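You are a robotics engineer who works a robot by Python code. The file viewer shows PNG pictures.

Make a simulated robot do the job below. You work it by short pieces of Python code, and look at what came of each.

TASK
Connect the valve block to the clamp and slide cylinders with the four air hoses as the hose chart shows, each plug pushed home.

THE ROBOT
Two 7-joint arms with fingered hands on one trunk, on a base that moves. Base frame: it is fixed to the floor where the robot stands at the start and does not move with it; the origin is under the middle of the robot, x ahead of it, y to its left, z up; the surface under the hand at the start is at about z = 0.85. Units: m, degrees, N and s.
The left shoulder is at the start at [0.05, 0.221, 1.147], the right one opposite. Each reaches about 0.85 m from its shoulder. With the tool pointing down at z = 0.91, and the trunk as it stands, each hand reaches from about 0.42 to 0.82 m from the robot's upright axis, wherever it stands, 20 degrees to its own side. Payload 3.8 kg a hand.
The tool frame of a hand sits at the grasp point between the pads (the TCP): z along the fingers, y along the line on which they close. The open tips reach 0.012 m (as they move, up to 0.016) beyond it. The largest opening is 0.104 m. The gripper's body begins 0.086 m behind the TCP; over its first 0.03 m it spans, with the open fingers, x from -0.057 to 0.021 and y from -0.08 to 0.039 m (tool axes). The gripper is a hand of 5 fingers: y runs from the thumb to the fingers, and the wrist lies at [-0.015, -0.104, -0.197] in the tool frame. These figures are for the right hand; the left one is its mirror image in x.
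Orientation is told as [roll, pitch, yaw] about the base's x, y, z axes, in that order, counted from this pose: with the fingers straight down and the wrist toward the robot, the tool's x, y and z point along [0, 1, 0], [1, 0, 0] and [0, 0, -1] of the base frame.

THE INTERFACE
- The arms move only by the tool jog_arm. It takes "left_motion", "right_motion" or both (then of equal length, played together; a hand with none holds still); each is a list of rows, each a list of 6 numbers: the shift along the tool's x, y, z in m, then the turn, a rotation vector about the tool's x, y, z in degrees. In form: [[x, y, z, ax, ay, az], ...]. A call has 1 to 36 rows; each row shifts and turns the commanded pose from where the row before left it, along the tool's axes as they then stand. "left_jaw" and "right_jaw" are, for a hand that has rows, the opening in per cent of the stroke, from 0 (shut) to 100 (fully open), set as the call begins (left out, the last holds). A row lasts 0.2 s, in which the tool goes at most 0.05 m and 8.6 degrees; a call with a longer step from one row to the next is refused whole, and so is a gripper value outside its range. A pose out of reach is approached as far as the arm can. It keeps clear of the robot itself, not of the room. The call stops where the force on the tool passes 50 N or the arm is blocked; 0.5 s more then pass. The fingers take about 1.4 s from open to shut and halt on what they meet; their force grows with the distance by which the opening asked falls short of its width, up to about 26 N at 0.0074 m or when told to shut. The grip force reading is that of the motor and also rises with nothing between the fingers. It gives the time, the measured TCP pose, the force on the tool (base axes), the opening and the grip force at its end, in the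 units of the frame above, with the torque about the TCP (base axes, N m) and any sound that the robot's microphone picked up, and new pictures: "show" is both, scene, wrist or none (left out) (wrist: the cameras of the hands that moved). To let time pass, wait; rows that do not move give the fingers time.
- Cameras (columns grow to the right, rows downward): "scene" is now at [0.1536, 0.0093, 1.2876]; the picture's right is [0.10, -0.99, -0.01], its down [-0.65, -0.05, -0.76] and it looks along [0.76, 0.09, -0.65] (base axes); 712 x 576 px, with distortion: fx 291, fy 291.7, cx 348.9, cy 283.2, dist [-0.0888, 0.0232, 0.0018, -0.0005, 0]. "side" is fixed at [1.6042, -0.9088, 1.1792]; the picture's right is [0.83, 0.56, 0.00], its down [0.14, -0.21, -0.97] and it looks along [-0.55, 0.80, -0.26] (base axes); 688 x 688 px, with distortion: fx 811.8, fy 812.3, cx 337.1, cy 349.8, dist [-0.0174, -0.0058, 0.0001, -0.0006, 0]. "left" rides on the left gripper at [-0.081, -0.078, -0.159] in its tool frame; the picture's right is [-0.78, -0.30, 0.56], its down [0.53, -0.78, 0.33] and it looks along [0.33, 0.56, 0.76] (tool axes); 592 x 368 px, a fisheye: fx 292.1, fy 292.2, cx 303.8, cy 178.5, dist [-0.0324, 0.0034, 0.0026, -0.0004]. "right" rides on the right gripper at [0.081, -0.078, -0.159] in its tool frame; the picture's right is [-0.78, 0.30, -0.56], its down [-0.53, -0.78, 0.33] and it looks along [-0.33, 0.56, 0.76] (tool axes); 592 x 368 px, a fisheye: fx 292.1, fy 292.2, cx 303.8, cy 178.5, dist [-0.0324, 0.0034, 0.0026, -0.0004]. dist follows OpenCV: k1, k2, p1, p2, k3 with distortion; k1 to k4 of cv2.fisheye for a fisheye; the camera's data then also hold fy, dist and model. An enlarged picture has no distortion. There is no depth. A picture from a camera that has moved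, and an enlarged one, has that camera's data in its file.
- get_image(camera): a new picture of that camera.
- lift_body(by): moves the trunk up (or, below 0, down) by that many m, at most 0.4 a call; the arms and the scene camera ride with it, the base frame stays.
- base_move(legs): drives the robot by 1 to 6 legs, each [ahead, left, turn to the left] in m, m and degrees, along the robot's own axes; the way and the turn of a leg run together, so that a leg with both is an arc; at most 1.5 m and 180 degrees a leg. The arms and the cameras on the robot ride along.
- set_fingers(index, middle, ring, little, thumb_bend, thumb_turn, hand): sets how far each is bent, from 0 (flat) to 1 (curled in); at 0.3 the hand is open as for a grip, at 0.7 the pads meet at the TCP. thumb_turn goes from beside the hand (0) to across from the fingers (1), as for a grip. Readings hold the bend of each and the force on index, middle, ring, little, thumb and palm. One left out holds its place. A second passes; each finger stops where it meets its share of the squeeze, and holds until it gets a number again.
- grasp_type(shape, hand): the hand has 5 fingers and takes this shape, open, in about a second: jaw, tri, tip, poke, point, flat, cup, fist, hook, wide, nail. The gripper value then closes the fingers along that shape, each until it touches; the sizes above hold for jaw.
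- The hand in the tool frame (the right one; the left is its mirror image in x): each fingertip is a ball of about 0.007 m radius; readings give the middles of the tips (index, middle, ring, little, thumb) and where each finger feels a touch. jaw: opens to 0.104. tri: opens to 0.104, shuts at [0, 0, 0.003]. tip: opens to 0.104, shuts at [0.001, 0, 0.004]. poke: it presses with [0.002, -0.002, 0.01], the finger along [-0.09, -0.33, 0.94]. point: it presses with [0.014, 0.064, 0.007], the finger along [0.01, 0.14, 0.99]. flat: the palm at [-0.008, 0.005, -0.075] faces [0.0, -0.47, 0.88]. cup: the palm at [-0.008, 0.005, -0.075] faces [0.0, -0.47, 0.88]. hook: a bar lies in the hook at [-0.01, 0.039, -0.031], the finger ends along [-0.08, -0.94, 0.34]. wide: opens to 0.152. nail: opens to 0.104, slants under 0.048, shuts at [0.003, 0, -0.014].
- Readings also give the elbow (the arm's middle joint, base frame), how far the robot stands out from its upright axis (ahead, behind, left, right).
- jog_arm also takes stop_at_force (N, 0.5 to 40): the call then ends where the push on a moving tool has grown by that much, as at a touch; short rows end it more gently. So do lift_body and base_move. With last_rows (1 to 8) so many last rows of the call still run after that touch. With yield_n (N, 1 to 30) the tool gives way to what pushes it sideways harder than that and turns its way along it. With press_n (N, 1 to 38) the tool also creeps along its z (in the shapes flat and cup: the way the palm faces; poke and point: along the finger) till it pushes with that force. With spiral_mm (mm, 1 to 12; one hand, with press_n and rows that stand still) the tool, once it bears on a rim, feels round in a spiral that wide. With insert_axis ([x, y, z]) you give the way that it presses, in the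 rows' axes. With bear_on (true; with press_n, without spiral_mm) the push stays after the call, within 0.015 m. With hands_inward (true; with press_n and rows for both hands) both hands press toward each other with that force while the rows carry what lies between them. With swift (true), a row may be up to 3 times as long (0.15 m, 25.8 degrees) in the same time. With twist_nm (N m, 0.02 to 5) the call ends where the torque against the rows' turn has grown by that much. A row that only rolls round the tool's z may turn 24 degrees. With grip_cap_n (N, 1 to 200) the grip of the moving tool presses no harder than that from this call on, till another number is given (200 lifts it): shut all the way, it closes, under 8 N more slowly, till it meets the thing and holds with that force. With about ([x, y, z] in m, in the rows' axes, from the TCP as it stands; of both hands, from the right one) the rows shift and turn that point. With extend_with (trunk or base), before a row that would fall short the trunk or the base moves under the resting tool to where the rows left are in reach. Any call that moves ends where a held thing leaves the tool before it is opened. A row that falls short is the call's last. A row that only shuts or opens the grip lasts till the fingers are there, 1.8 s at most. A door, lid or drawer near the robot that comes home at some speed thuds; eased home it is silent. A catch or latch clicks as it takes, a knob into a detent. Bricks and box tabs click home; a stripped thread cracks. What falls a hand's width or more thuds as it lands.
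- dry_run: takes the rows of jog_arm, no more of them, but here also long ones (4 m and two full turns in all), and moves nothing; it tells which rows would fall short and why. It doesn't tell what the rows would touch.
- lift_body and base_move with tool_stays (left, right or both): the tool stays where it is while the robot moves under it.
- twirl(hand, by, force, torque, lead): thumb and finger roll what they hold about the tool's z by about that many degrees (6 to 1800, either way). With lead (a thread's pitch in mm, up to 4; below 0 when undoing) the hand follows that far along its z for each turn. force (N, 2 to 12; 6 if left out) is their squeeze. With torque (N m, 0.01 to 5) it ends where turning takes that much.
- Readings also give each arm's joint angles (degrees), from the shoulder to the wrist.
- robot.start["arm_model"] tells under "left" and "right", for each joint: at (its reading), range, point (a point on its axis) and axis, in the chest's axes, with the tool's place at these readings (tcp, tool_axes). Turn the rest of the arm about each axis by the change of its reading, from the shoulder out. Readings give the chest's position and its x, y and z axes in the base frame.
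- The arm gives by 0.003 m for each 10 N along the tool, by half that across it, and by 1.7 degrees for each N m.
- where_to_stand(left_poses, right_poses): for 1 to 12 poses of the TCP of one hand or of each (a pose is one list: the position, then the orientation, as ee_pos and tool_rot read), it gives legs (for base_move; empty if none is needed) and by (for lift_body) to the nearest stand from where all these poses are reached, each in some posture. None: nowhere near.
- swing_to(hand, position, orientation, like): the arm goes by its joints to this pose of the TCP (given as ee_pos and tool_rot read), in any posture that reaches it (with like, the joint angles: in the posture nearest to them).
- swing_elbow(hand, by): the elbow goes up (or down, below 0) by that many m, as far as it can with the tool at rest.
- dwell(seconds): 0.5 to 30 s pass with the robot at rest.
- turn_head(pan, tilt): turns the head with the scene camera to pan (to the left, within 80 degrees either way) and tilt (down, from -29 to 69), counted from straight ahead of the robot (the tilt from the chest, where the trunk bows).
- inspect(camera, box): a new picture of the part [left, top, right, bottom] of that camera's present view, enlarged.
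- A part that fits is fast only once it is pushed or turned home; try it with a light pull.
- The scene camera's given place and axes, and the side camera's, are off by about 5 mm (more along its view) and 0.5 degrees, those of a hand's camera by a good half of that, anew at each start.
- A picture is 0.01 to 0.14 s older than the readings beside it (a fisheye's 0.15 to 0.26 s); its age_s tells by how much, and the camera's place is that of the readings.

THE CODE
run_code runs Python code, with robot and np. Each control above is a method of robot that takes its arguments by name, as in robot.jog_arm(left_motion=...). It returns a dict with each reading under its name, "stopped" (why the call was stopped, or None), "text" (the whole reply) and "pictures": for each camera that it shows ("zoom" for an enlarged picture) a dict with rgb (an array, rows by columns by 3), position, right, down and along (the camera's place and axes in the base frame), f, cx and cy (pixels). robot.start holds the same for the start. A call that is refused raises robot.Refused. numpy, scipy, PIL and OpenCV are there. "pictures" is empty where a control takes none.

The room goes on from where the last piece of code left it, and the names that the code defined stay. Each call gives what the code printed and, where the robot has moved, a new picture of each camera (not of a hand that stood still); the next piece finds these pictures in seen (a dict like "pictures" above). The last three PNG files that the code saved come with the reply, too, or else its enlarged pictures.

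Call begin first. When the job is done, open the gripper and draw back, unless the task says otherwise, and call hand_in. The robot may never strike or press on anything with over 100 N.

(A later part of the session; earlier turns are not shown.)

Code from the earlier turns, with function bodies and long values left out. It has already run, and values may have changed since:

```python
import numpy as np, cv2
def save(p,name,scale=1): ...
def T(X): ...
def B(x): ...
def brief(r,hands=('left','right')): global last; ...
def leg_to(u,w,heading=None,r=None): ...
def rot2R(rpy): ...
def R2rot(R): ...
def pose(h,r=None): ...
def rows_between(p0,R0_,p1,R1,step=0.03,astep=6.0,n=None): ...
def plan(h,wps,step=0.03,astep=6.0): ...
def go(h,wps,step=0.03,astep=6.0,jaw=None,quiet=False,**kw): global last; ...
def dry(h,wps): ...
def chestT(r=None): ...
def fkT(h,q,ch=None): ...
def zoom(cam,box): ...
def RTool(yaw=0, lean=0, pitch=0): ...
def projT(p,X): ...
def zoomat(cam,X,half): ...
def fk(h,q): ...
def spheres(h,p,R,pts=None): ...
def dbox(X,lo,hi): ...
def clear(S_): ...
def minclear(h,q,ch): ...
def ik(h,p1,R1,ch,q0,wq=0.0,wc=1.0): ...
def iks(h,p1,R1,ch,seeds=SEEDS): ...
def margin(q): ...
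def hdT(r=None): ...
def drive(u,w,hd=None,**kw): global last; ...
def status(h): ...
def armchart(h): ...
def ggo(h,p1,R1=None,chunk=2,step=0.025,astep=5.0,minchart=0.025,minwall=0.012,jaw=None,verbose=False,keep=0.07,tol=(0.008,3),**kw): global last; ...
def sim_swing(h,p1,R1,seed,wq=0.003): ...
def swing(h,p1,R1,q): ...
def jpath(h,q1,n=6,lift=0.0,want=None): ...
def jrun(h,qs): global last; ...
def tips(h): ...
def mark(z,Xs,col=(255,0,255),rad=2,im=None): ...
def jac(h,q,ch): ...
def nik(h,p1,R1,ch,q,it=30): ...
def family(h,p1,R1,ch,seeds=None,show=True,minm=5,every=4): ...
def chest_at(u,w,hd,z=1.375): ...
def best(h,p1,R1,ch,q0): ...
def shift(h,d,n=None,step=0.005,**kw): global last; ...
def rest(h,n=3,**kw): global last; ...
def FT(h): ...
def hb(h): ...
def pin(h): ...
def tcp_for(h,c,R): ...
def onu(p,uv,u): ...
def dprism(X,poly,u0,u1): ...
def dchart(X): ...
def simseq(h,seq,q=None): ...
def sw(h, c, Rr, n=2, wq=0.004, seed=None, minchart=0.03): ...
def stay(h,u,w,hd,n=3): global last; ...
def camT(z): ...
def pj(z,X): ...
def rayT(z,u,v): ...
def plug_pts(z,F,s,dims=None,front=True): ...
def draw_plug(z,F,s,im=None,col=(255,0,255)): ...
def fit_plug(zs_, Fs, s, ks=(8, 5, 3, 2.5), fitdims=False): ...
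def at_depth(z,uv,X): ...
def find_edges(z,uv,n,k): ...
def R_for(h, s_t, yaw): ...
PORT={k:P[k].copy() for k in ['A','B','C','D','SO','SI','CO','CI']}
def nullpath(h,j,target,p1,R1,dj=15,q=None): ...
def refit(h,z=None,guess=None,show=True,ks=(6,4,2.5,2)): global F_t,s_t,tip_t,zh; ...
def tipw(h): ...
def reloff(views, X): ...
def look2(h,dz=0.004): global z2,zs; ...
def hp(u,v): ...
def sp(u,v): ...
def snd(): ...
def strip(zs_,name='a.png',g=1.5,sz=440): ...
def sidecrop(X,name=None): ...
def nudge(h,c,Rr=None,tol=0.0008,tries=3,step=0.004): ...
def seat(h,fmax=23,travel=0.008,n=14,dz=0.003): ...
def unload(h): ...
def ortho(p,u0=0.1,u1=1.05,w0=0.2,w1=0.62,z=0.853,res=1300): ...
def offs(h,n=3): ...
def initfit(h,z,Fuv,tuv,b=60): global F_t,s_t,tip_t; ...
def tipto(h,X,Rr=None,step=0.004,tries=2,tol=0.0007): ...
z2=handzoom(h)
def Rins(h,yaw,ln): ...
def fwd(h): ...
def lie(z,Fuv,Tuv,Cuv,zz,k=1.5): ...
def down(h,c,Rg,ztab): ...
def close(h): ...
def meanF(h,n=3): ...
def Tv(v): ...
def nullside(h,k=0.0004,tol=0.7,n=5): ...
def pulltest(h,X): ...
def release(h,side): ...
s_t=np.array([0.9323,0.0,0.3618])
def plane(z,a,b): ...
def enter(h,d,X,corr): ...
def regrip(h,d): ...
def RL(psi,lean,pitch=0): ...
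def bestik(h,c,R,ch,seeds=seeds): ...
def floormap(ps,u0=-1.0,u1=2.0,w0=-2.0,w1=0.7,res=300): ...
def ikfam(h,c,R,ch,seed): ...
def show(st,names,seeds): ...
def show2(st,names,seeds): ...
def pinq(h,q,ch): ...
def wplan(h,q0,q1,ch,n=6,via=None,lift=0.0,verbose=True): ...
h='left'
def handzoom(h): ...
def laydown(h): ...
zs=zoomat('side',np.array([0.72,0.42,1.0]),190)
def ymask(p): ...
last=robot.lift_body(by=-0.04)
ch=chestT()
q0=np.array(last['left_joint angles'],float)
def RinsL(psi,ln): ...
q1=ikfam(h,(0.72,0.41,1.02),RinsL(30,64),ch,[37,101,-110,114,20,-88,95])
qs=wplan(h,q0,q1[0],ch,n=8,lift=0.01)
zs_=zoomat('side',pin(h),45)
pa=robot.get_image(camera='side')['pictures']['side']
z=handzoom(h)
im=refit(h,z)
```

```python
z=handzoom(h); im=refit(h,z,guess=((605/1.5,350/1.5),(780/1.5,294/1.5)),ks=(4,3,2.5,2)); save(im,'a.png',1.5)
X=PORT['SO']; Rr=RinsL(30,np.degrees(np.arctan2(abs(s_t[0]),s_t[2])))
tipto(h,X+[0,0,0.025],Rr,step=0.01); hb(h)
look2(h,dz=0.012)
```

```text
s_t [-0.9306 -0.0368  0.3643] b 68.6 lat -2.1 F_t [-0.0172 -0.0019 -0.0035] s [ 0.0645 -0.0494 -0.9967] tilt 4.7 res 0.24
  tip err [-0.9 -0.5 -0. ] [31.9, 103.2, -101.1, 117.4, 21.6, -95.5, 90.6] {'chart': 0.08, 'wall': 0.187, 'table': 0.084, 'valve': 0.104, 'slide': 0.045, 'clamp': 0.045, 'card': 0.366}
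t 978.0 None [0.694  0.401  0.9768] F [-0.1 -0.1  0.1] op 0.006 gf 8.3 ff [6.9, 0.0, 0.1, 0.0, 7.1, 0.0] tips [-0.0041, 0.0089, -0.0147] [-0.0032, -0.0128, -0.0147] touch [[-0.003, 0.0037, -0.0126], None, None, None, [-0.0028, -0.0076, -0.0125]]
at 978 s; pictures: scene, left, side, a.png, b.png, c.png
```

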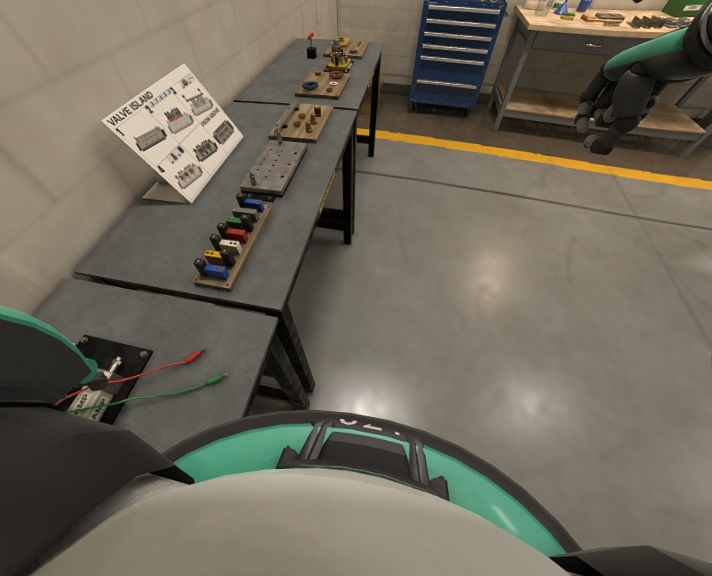

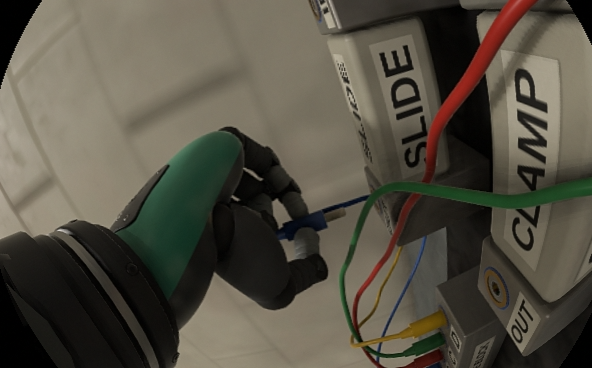

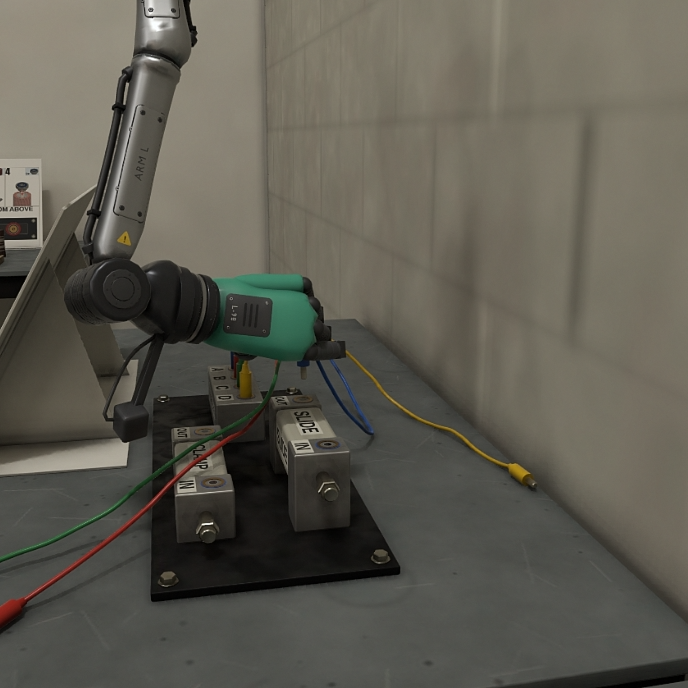

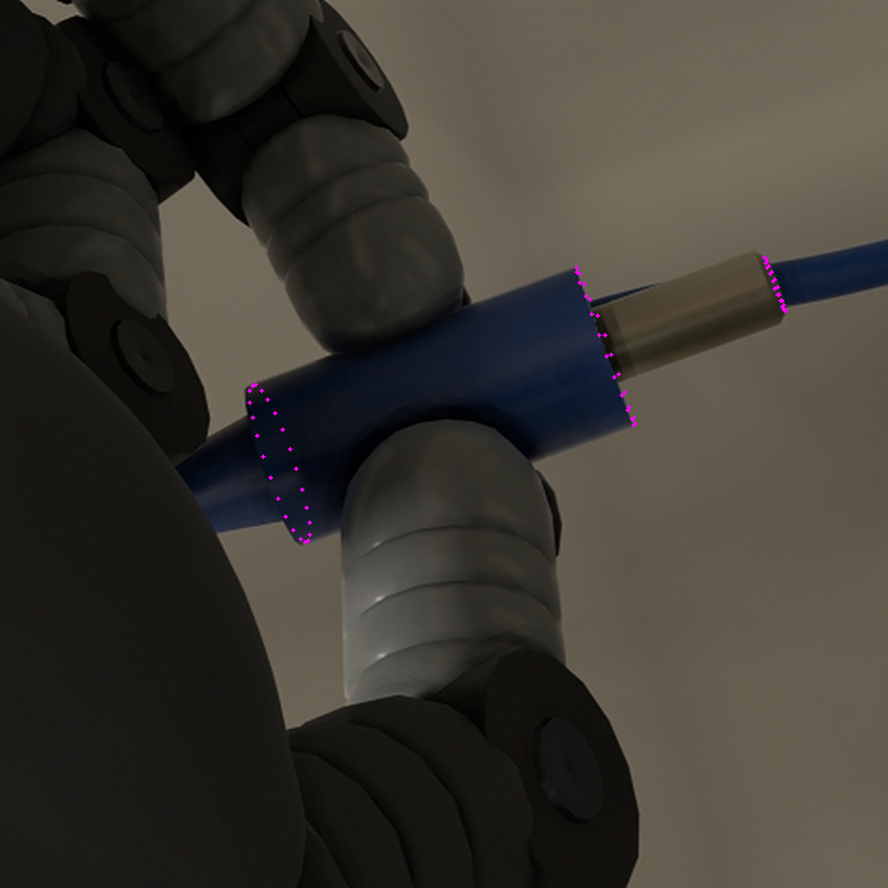

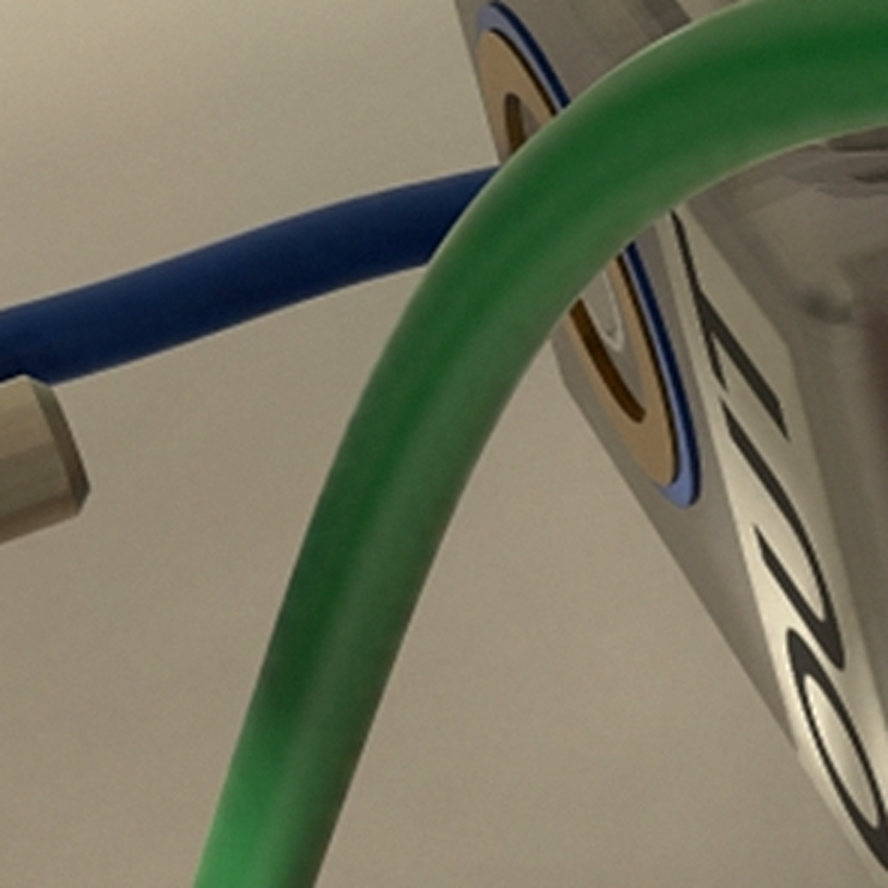

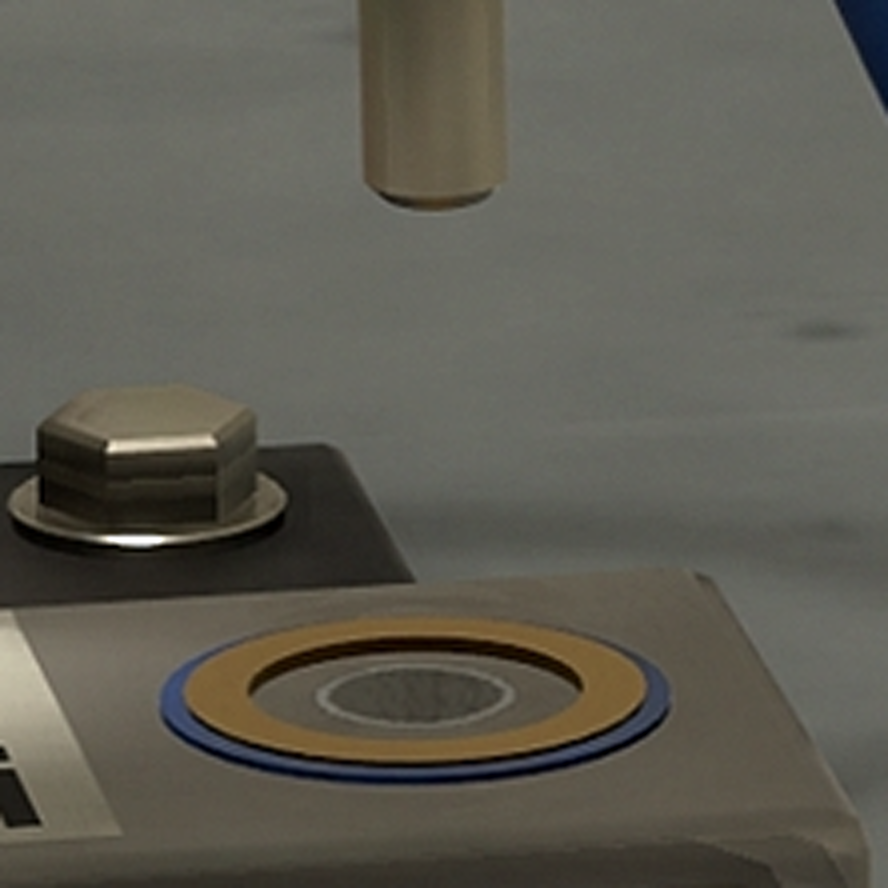

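```python
d,res=reloff([(z2,hp(68,446),hp(589,254)),(zs,sp(434,193),sp(415,695))],X); print(d*1000,res*1000)
Xp=tipw(h)-d; print('port in arm coords',Xp,Xp-X)
tipto(h,Xp+[0,0,0.007],Rr); hb(h); look2(h)
```

```text
[-0.8496  1.1693 21.2897] 0.02347134636807684
port in arm coords [0.7024 0.3938 0.9273] [-0.0001 -0.0017  0.0037]
  tip err [-0.9  0.2  1. ] [31.3, 100.9, -101.9, 115.4, 21.5, -95.1, 92.5] {'chart': 0.076, 'wall': 0.188, 'table': 0.072, 'valve': 0.094, 'slide': 0.032, 'clamp': 0.035, 'card': 0.367}
t 980.8 None [0.6937 0.4    0.9634] F [-1.   0.   1.1] op 0.006 gf 8.1 ff [7.0, 0.0, 0.0, 0.0, 7.1, 0.0] tips [-0.0041, 0.0089, -0.0147] [-0.0032, -0.0128, -0.0147] touch [[-0.0019, 0.0041, -0.0136], None, None, None, [-0.0026, -0.0087, -0.0135]]
at 981 s; pictures: scene, left, side, b.png, c.png
```

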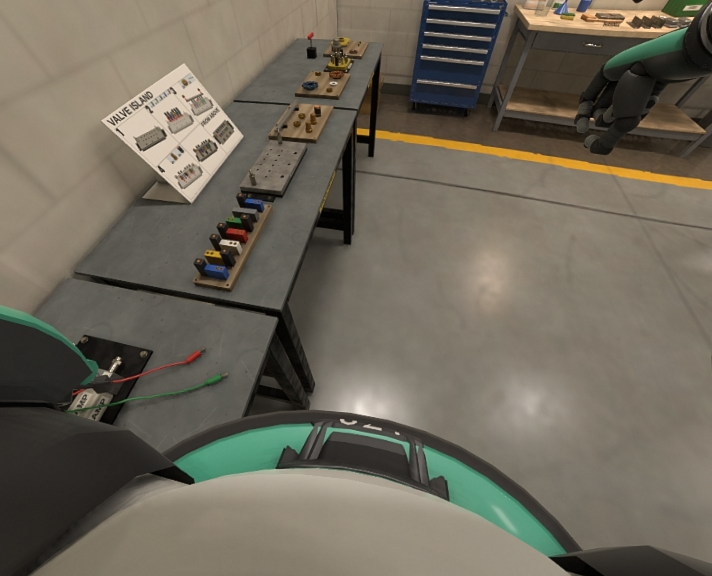

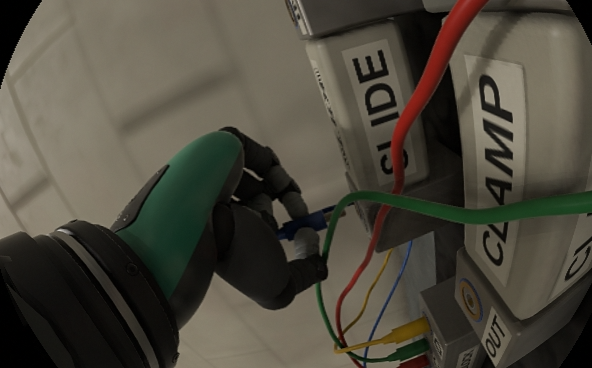

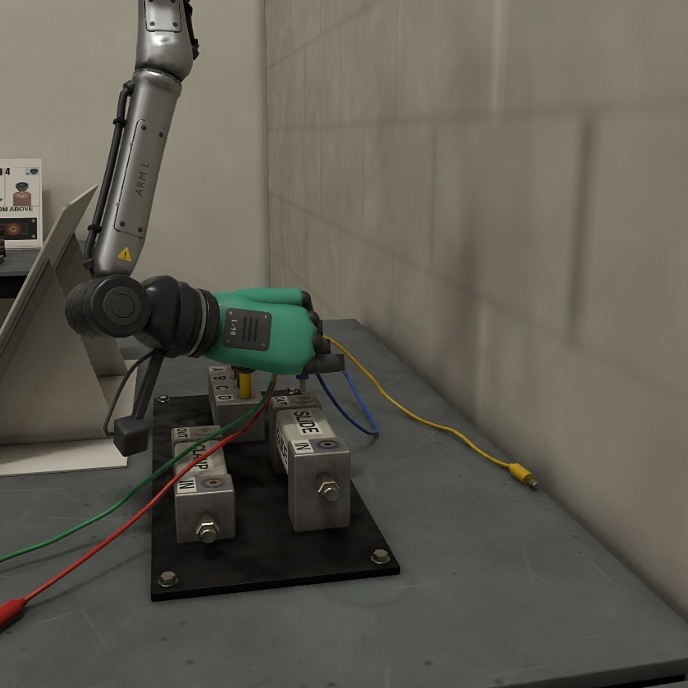

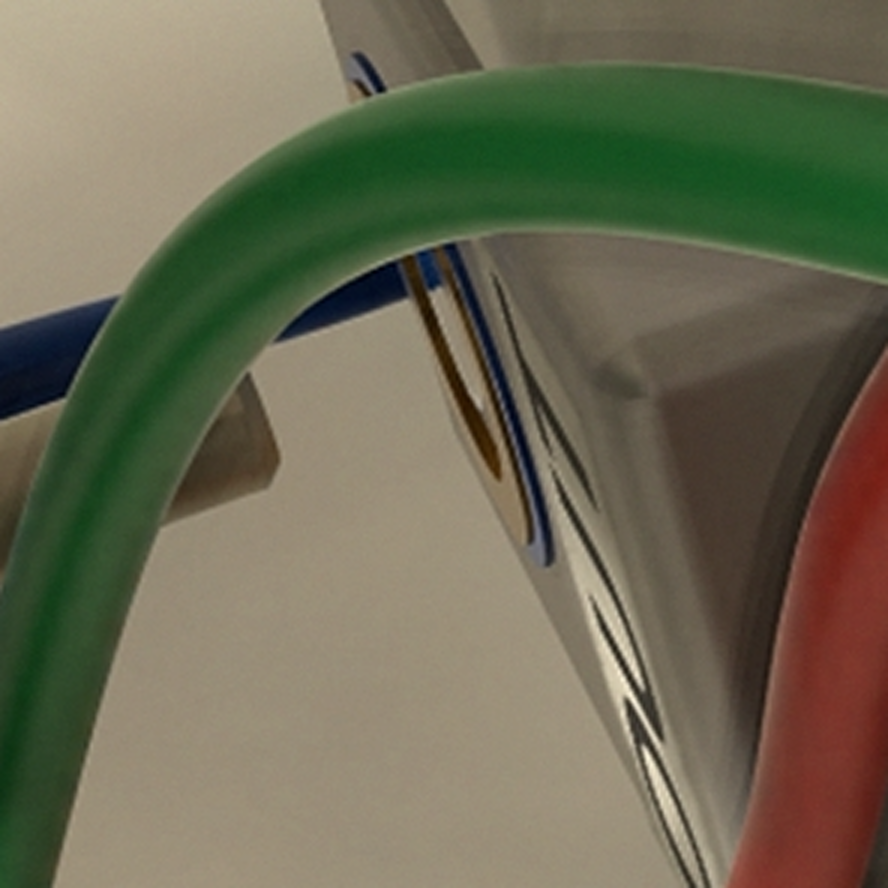

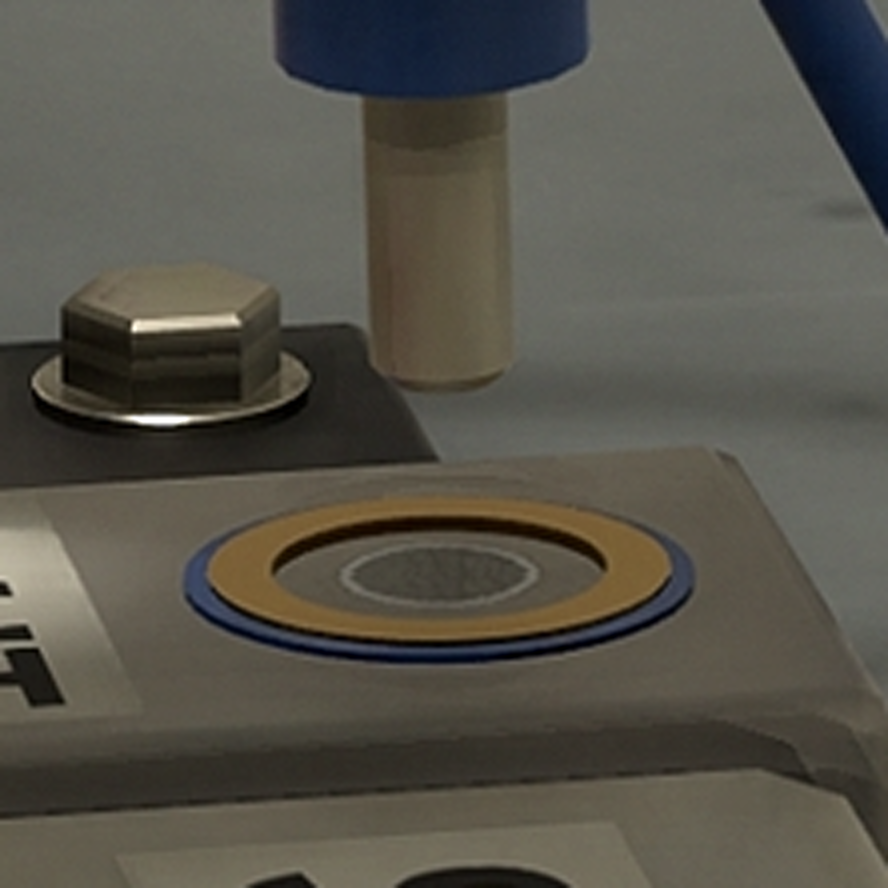

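```python
d,res=reloff([(z2,hp(259,412),hp(449,309)),(zs,sp(445,373),sp(439,575))],X); print(d*1000,res*1000)
shift(h,np.array([-d[0],-d[1],-d[2]+0.003]),n=3); rest(h,2); print(tipw(h)); look2(h)
```

```text
[-2.0088  0.7077  7.9801] 0.09675211882696043
[0.7034 0.3936 0.9299]
at 982 s; pictures: scene, left, side, b.png, c.png
```

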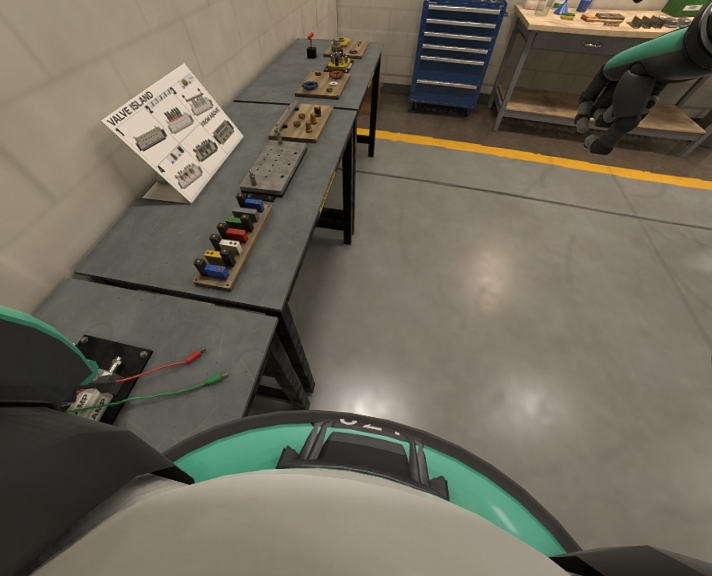

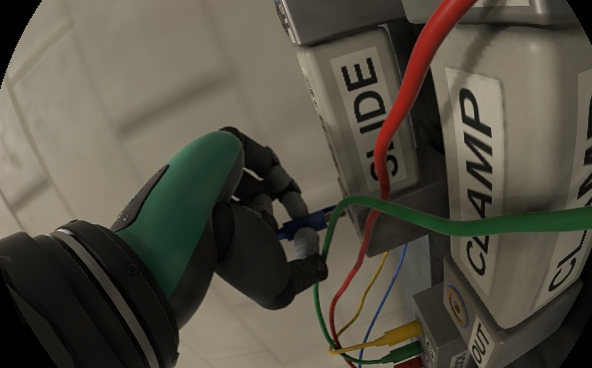

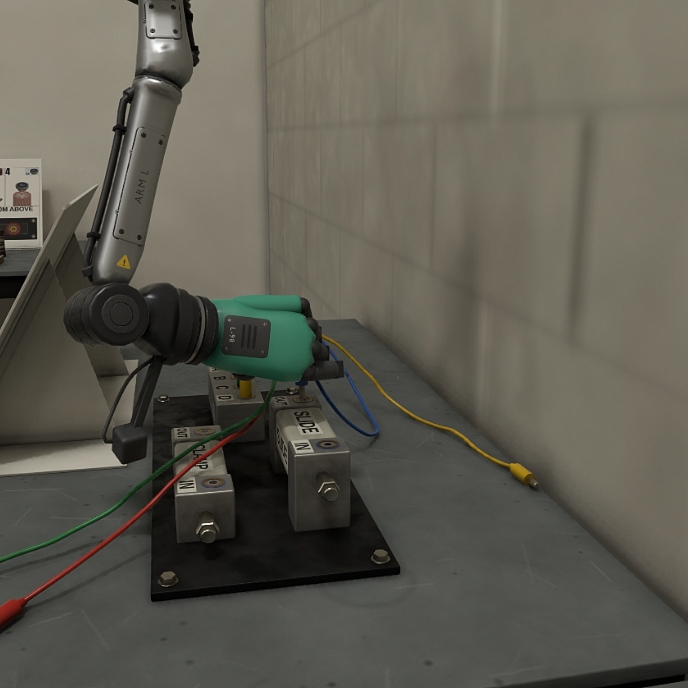

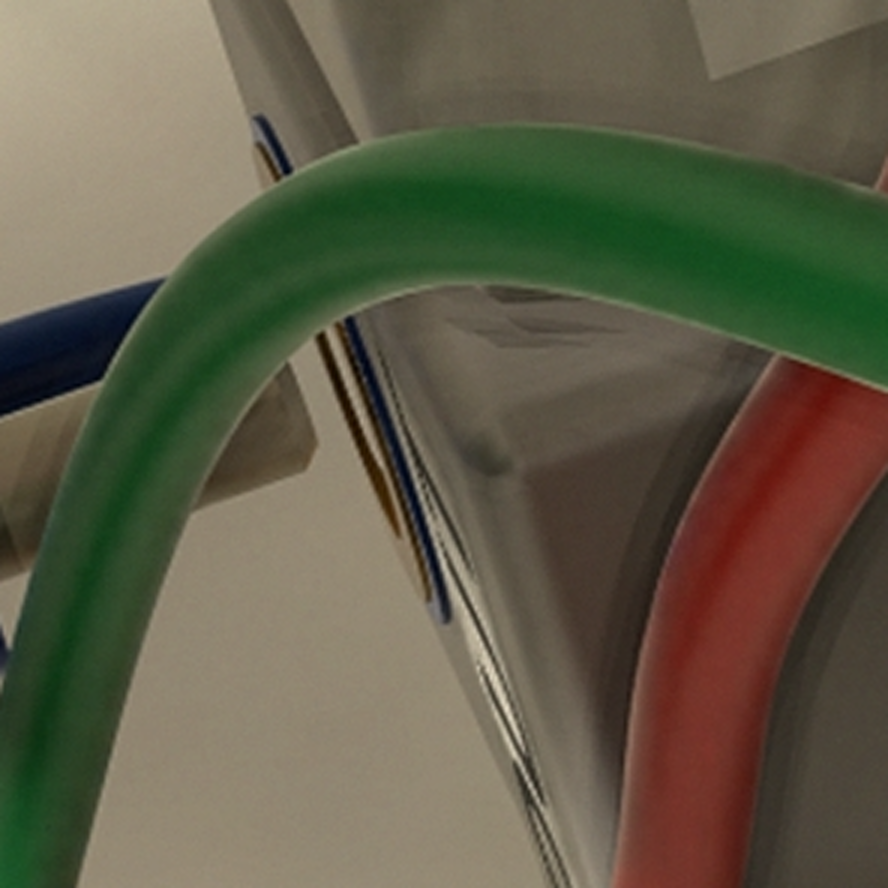

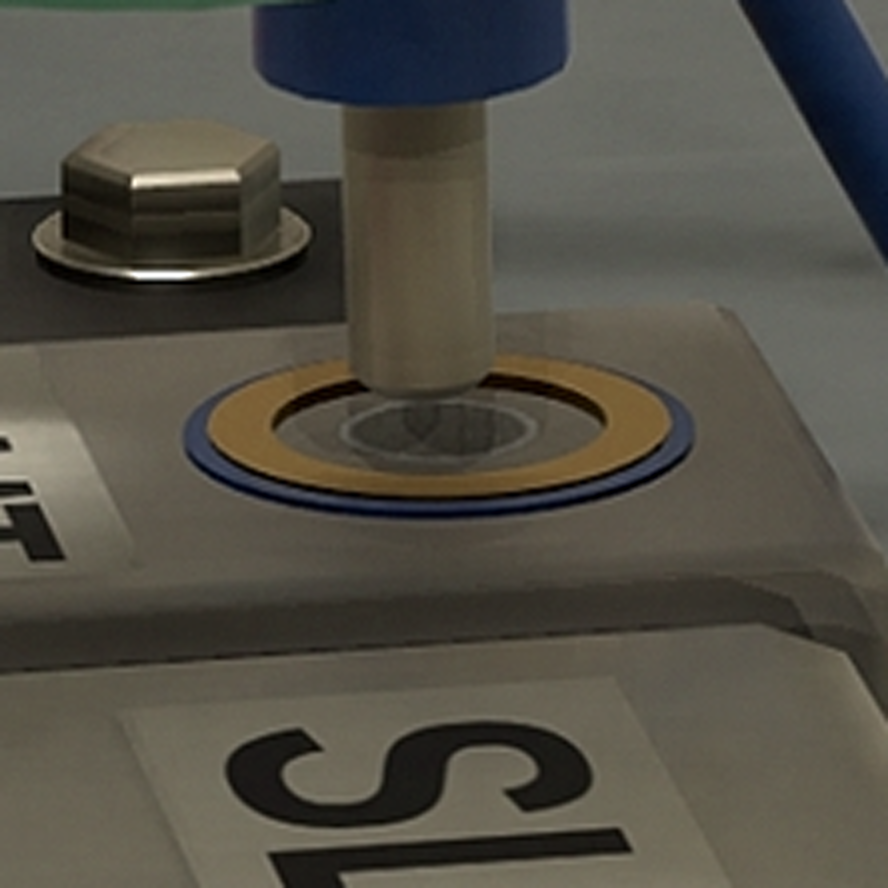

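```python
d,res=reloff([(z2,hp(296,392),hp(350,369)),(zs,sp(424,381),sp(439,431))],X); print(d*1000,res*1000)
shift(h,np.array([-d[0],-d[1],0]),n=1); rest(h,2); d[:2]=0
ok=enter(h,d,X,[0,0]); print(ok,last['text'][-300:])
```

```text
[ 0.2847 -0.6458  2.2826] 0.026651856992391195
t 985.2 stopped in row 6 (left hand): the force on the tool changed by as much as was asked; the commanded pose now lies on the row's line, as far along as the tool got [0.6963 0.4007 0.9505] F [-0.6  0.4  0.9] op 0.006 gf 11.0 ff [10.0, 0.1, 0.0, 0.0, 9.6, 0.1] tips [-0.0035, 0.0094, -0.0138] [-0.0032, -0.0128, -0.0147] touch [[-0.0046, 0.0037, -0.0115], None, None, None, [-0.0041, -0.0086, -0.0119]]
went [ 0.0022  0.0003 -0.0058] depth 0.0035173516708065684 [-0.5536  0.4399  0.9   ]
[-0.214  -0.0648  0.9   ]
t 987.4 stopped in row 4 (left hand): the force on the tool changed by as much as was asked; the commanded pose now lies on the row's line, as far along as the tool got [0.6956 0.4002 0.9495] F [0.1 0.1 0.7] op 0.0051 gf 18.3 ff [16.5, 0.0, 0.0, 0.0, 15.9, 0.1] tips [-0.0033, 0.0089, -0.0127] [-0.002, -0.0125, -0.0155] touch [[-0.0031, 0.0048, -0.0106], None, None, None, [-0.004, -0.0079, -0.011]]
[ 0.0016 -0.0002 -0.0068] [0.0727 0.0687 0.7   ]
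True  1.3323]
chest axes: [[0.7304, -0.683, -0.0089], [0.683, 0.7304, 0.0], [0.0065, -0.0061, 1.0]]
head pan, tilt: [10.0, 55.0]
stops so far: 1
stopped in row 4 (left hand): the force on the tool changed by as much as was asked; the commanded pose now lies on the row's line, as far along as the tool got
at 987 s; pictures: scene, left, side, a.png
```

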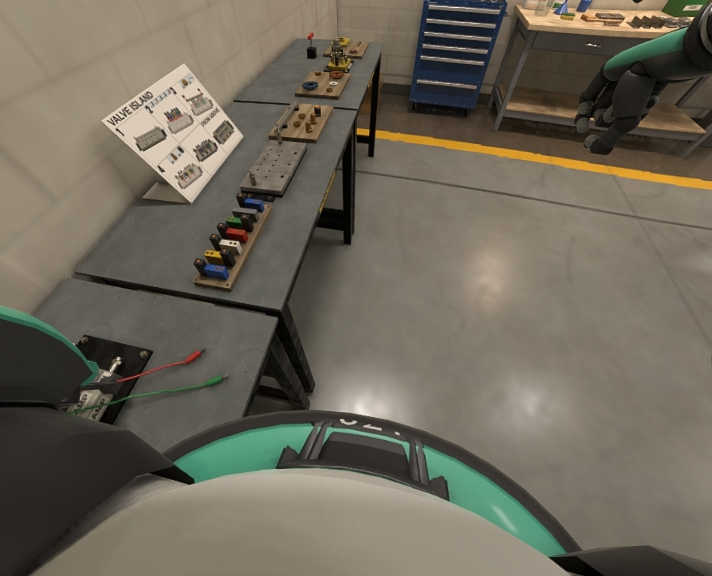

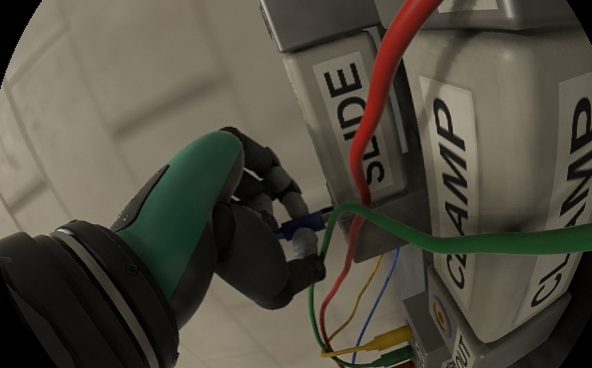

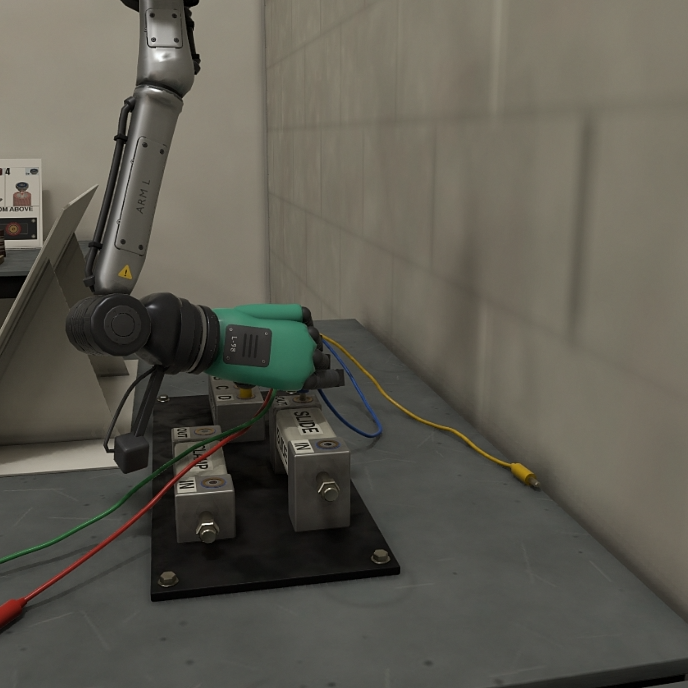

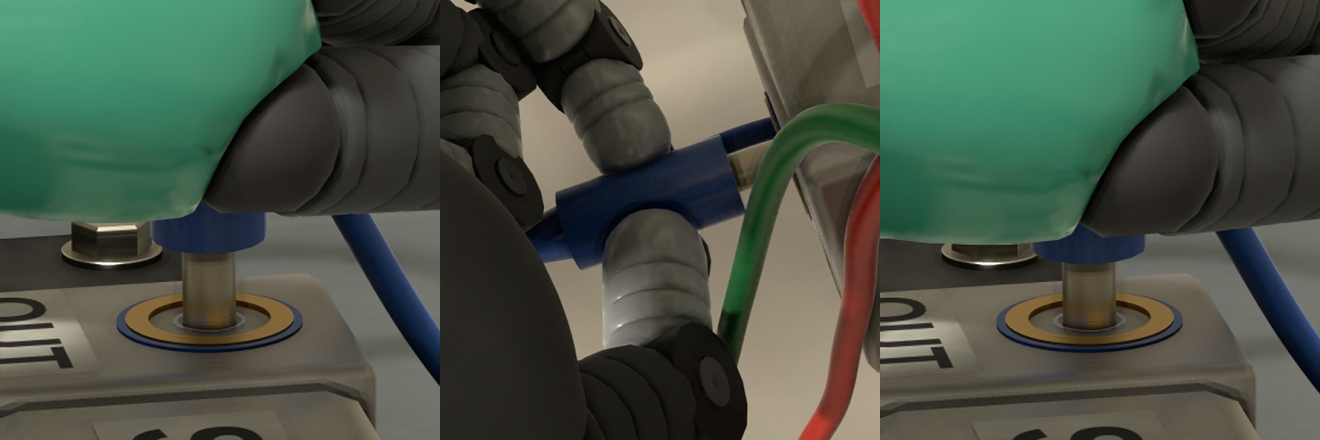

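```python
p0=pose(h)[0]
shift(h,np.array([-0.0006,0,-0.006]),n=5,stop_at_force=5,grip_cap_n=14); hb(h); print((pose(h)[0]-p0)*1000)
za=handzoom(h); zc=zoomat('side',X+np.array([0,0,0.010]),25); strip([za,zc],sz=600,g=1.7)
```

```text
t 989.0 stopped in row 5 (left hand): the force on the tool changed by as much as was asked; the commanded pose now lies on the row's line, as far along as the tool got [0.6962 0.4018 0.9461] F [ 0.9 -0.9 -1.1] op 0.0049 gf 13.9 ff [13.4, 0.0, 0.1, 0.0, 13.2, 0.0] tips [-0.0069, 0.0091, -0.0123] [-0.0009, -0.013, -0.0141] touch [[-0.0077, 0.0043, -0.0096], None, None, None, [-0.0047, -0.0074, -0.0107]]
[ 0.5402  1.6119 -3.4   ]
at 989 s; pictures: scene, side, a.png
```

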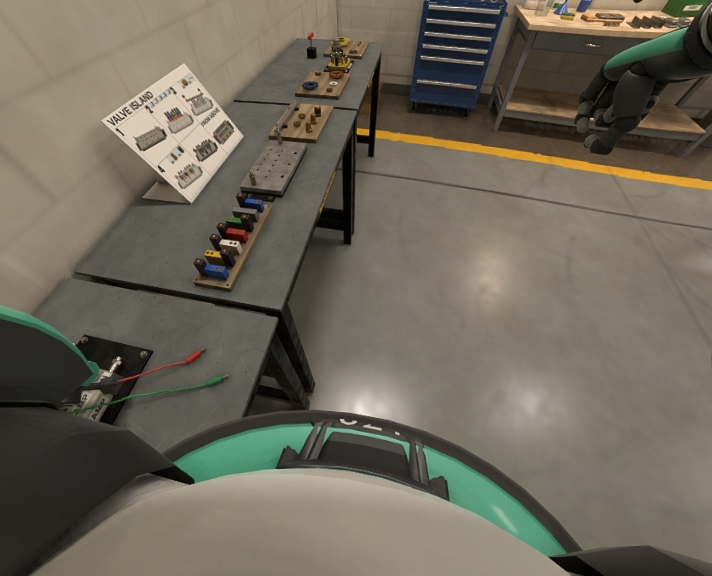

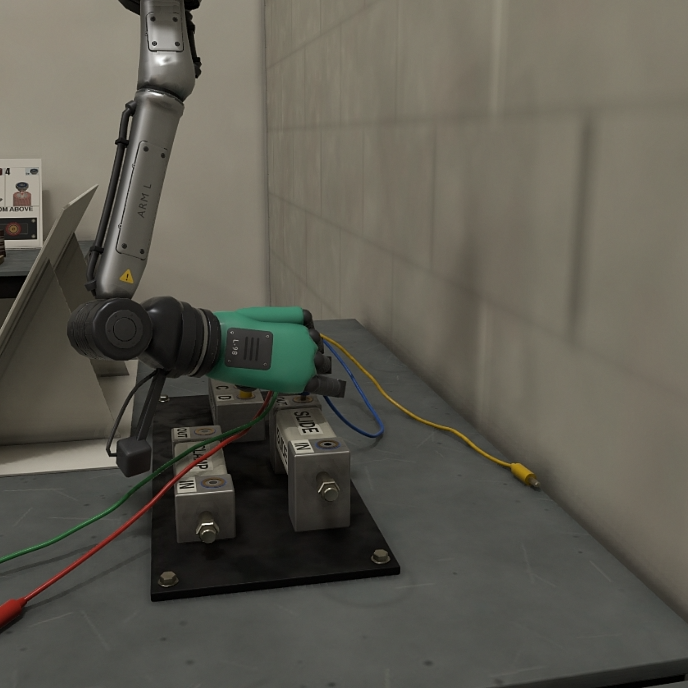

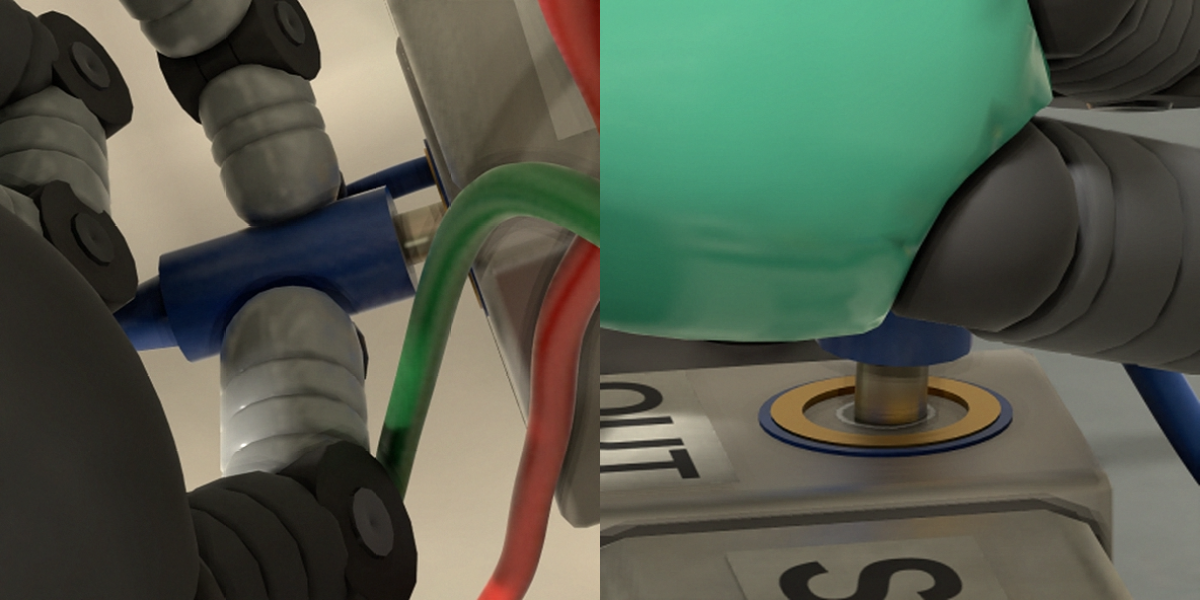

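```python
nullside(h,n=3)
seat(h,fmax=6,travel=0.006,n=4,dz=0.002)
za=handzoom(h); zc=zoomat('side',X+np.array([0,0,0.010]),25); strip([za,zc],sz=600,g=1.7); print(status(h))
```

```text
F [ 0.48 -0.66 -1.85] [0.6952 0.3988 0.9453]
  F [ 0.33 -0.14 -1.95] [0.6954 0.3983 0.9455]
   [-0.   1.5 -1.6] F [ 0.9 -0.1  1. ] tips x -0.0034 -0.0016 op 0.0042
   [ 0.2  1.8 -2.8] F [-0.1  0.2  3.6] tips x -0.0041 -0.0016 op 0.0047
   [-0.6  1.1 -3.4] F [ 0.7 -0.3  3.1] tips x -0.004 -0.0012 op 0.0046
   [ 0.5  1.7 -4.3] F [ 0.1 -0.3  7.7] tips x -0.004 0.0002 op 0.0045
{'chart': 0.077, 'wall': 0.188, 'table': 0.048, 'valve': 0.082, 'slide': 0.01, 'clamp': 0.019, 'card': 0.364}
at 997 s; pictures: scene, left, side, a.png
```

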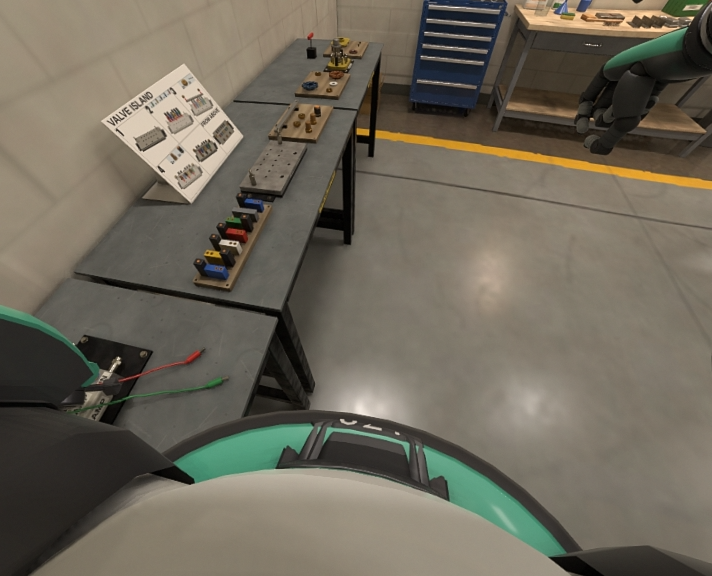

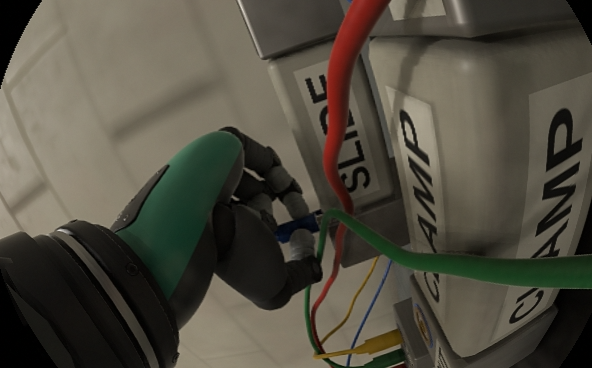

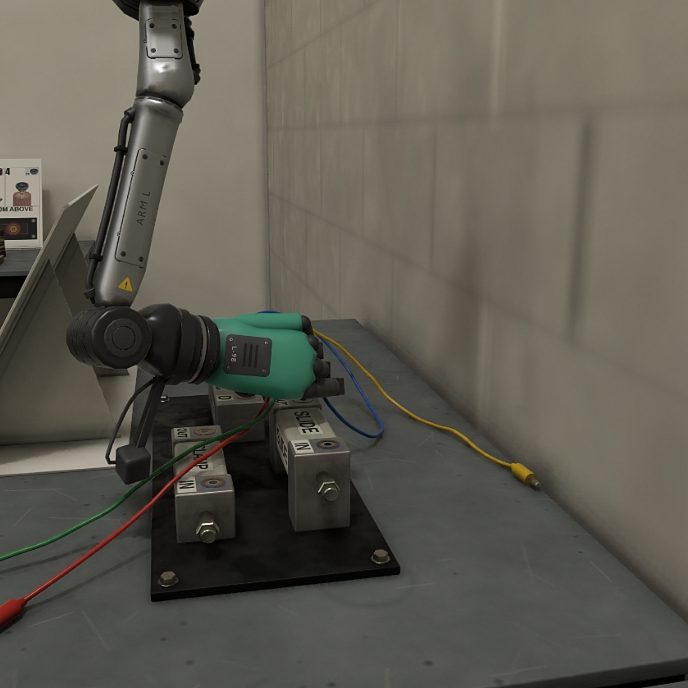

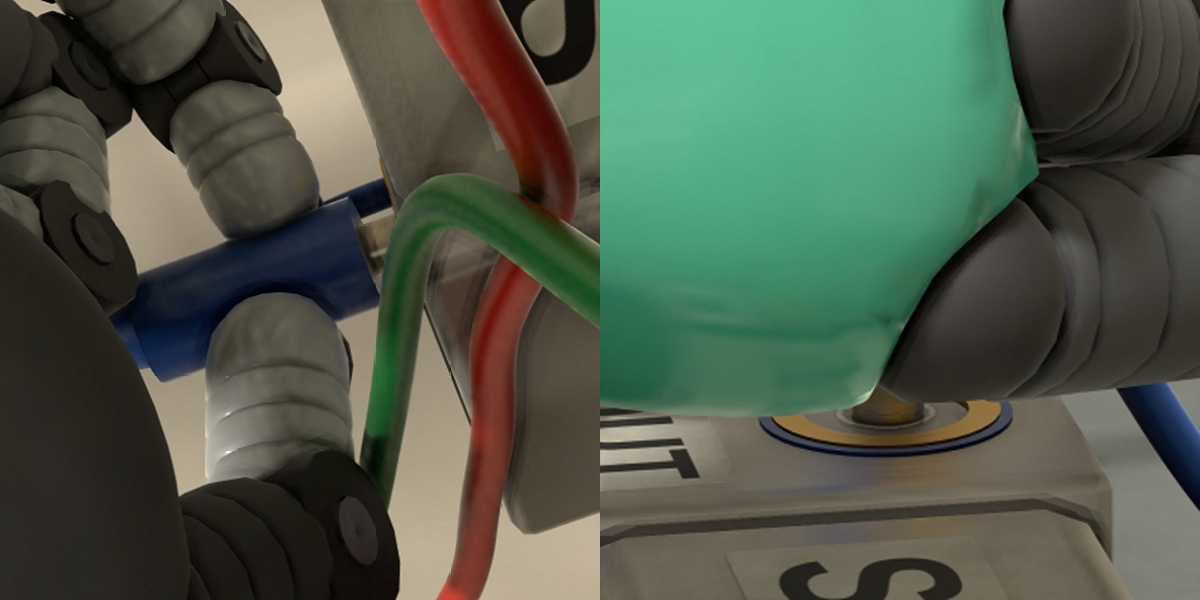

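```python
regrip(h,fwd(h)*0.002+np.array([0,0,0.0045]))
za=handzoom(h); zc=zoomat('side',X+np.array([0,0,0.010]),25); strip([za,zc],sz=600,g=1.7); print(status(h))
```

```text
unloaded [ 1.7 -0.5  0.1]
t 1000.7 None [0.6961 0.3997 0.9429] F [-0.2 -0.5  0.4] op 0.0206 gf 0.1 ff [0.1, 0.0, 0.1, 0.1, 0.0, 0.1] tips [-0.0032, 0.0184, -0.0137] [-0.0022, -0.018, -0.0155] touch None
t 1003.5 None [0.6937 0.4021 0.9479] F [-0.  -0.4  0.2] op 0.0056 gf 12.2 ff [11.5, 0.1, 0.1, 0.0, 11.8, 0.1] tips [-0.0041, 0.0088, -0.0122] [-0.0023, -0.0134, -0.0154] touch [[-0.0028, 0.0043, -0.0128], None, None, None, [-0.0024, -0.0082, -0.0137]]
  F [ 0.85 -0.09 -0.01] [0.6937 0.4021 0.9479]
  F [ 0.48 -0.1  -0.34] [0.6937 0.4021 0.9479]
t 1006.3 None [0.6936 0.4021 0.948 ] F [ 0.8 -0.   0.1] op 0.0046 gf 26.9 ff [24.0, 0.0, 0.0, 0.1, 23.7, 0.1] tips [-0.0038, 0.008, -0.0126] [-0.0023, -0.0134, -0.0154] touch [[-0.0029, 0.0047, -0.0122], None, None, None, [-0.0032, -0.0076, -0.0135]]
  F [ 0.36 -0.31  0.42] [0.6936 0.4021 0.948 ]
{'chart': 0.077, 'wall': 0.186, 'table': 0.054, 'valve': 0.084, 'slide': 0.016, 'clamp': 0.021, 'card': 0.366}
at 1007 s; pictures: scene, left, side, a.png
```

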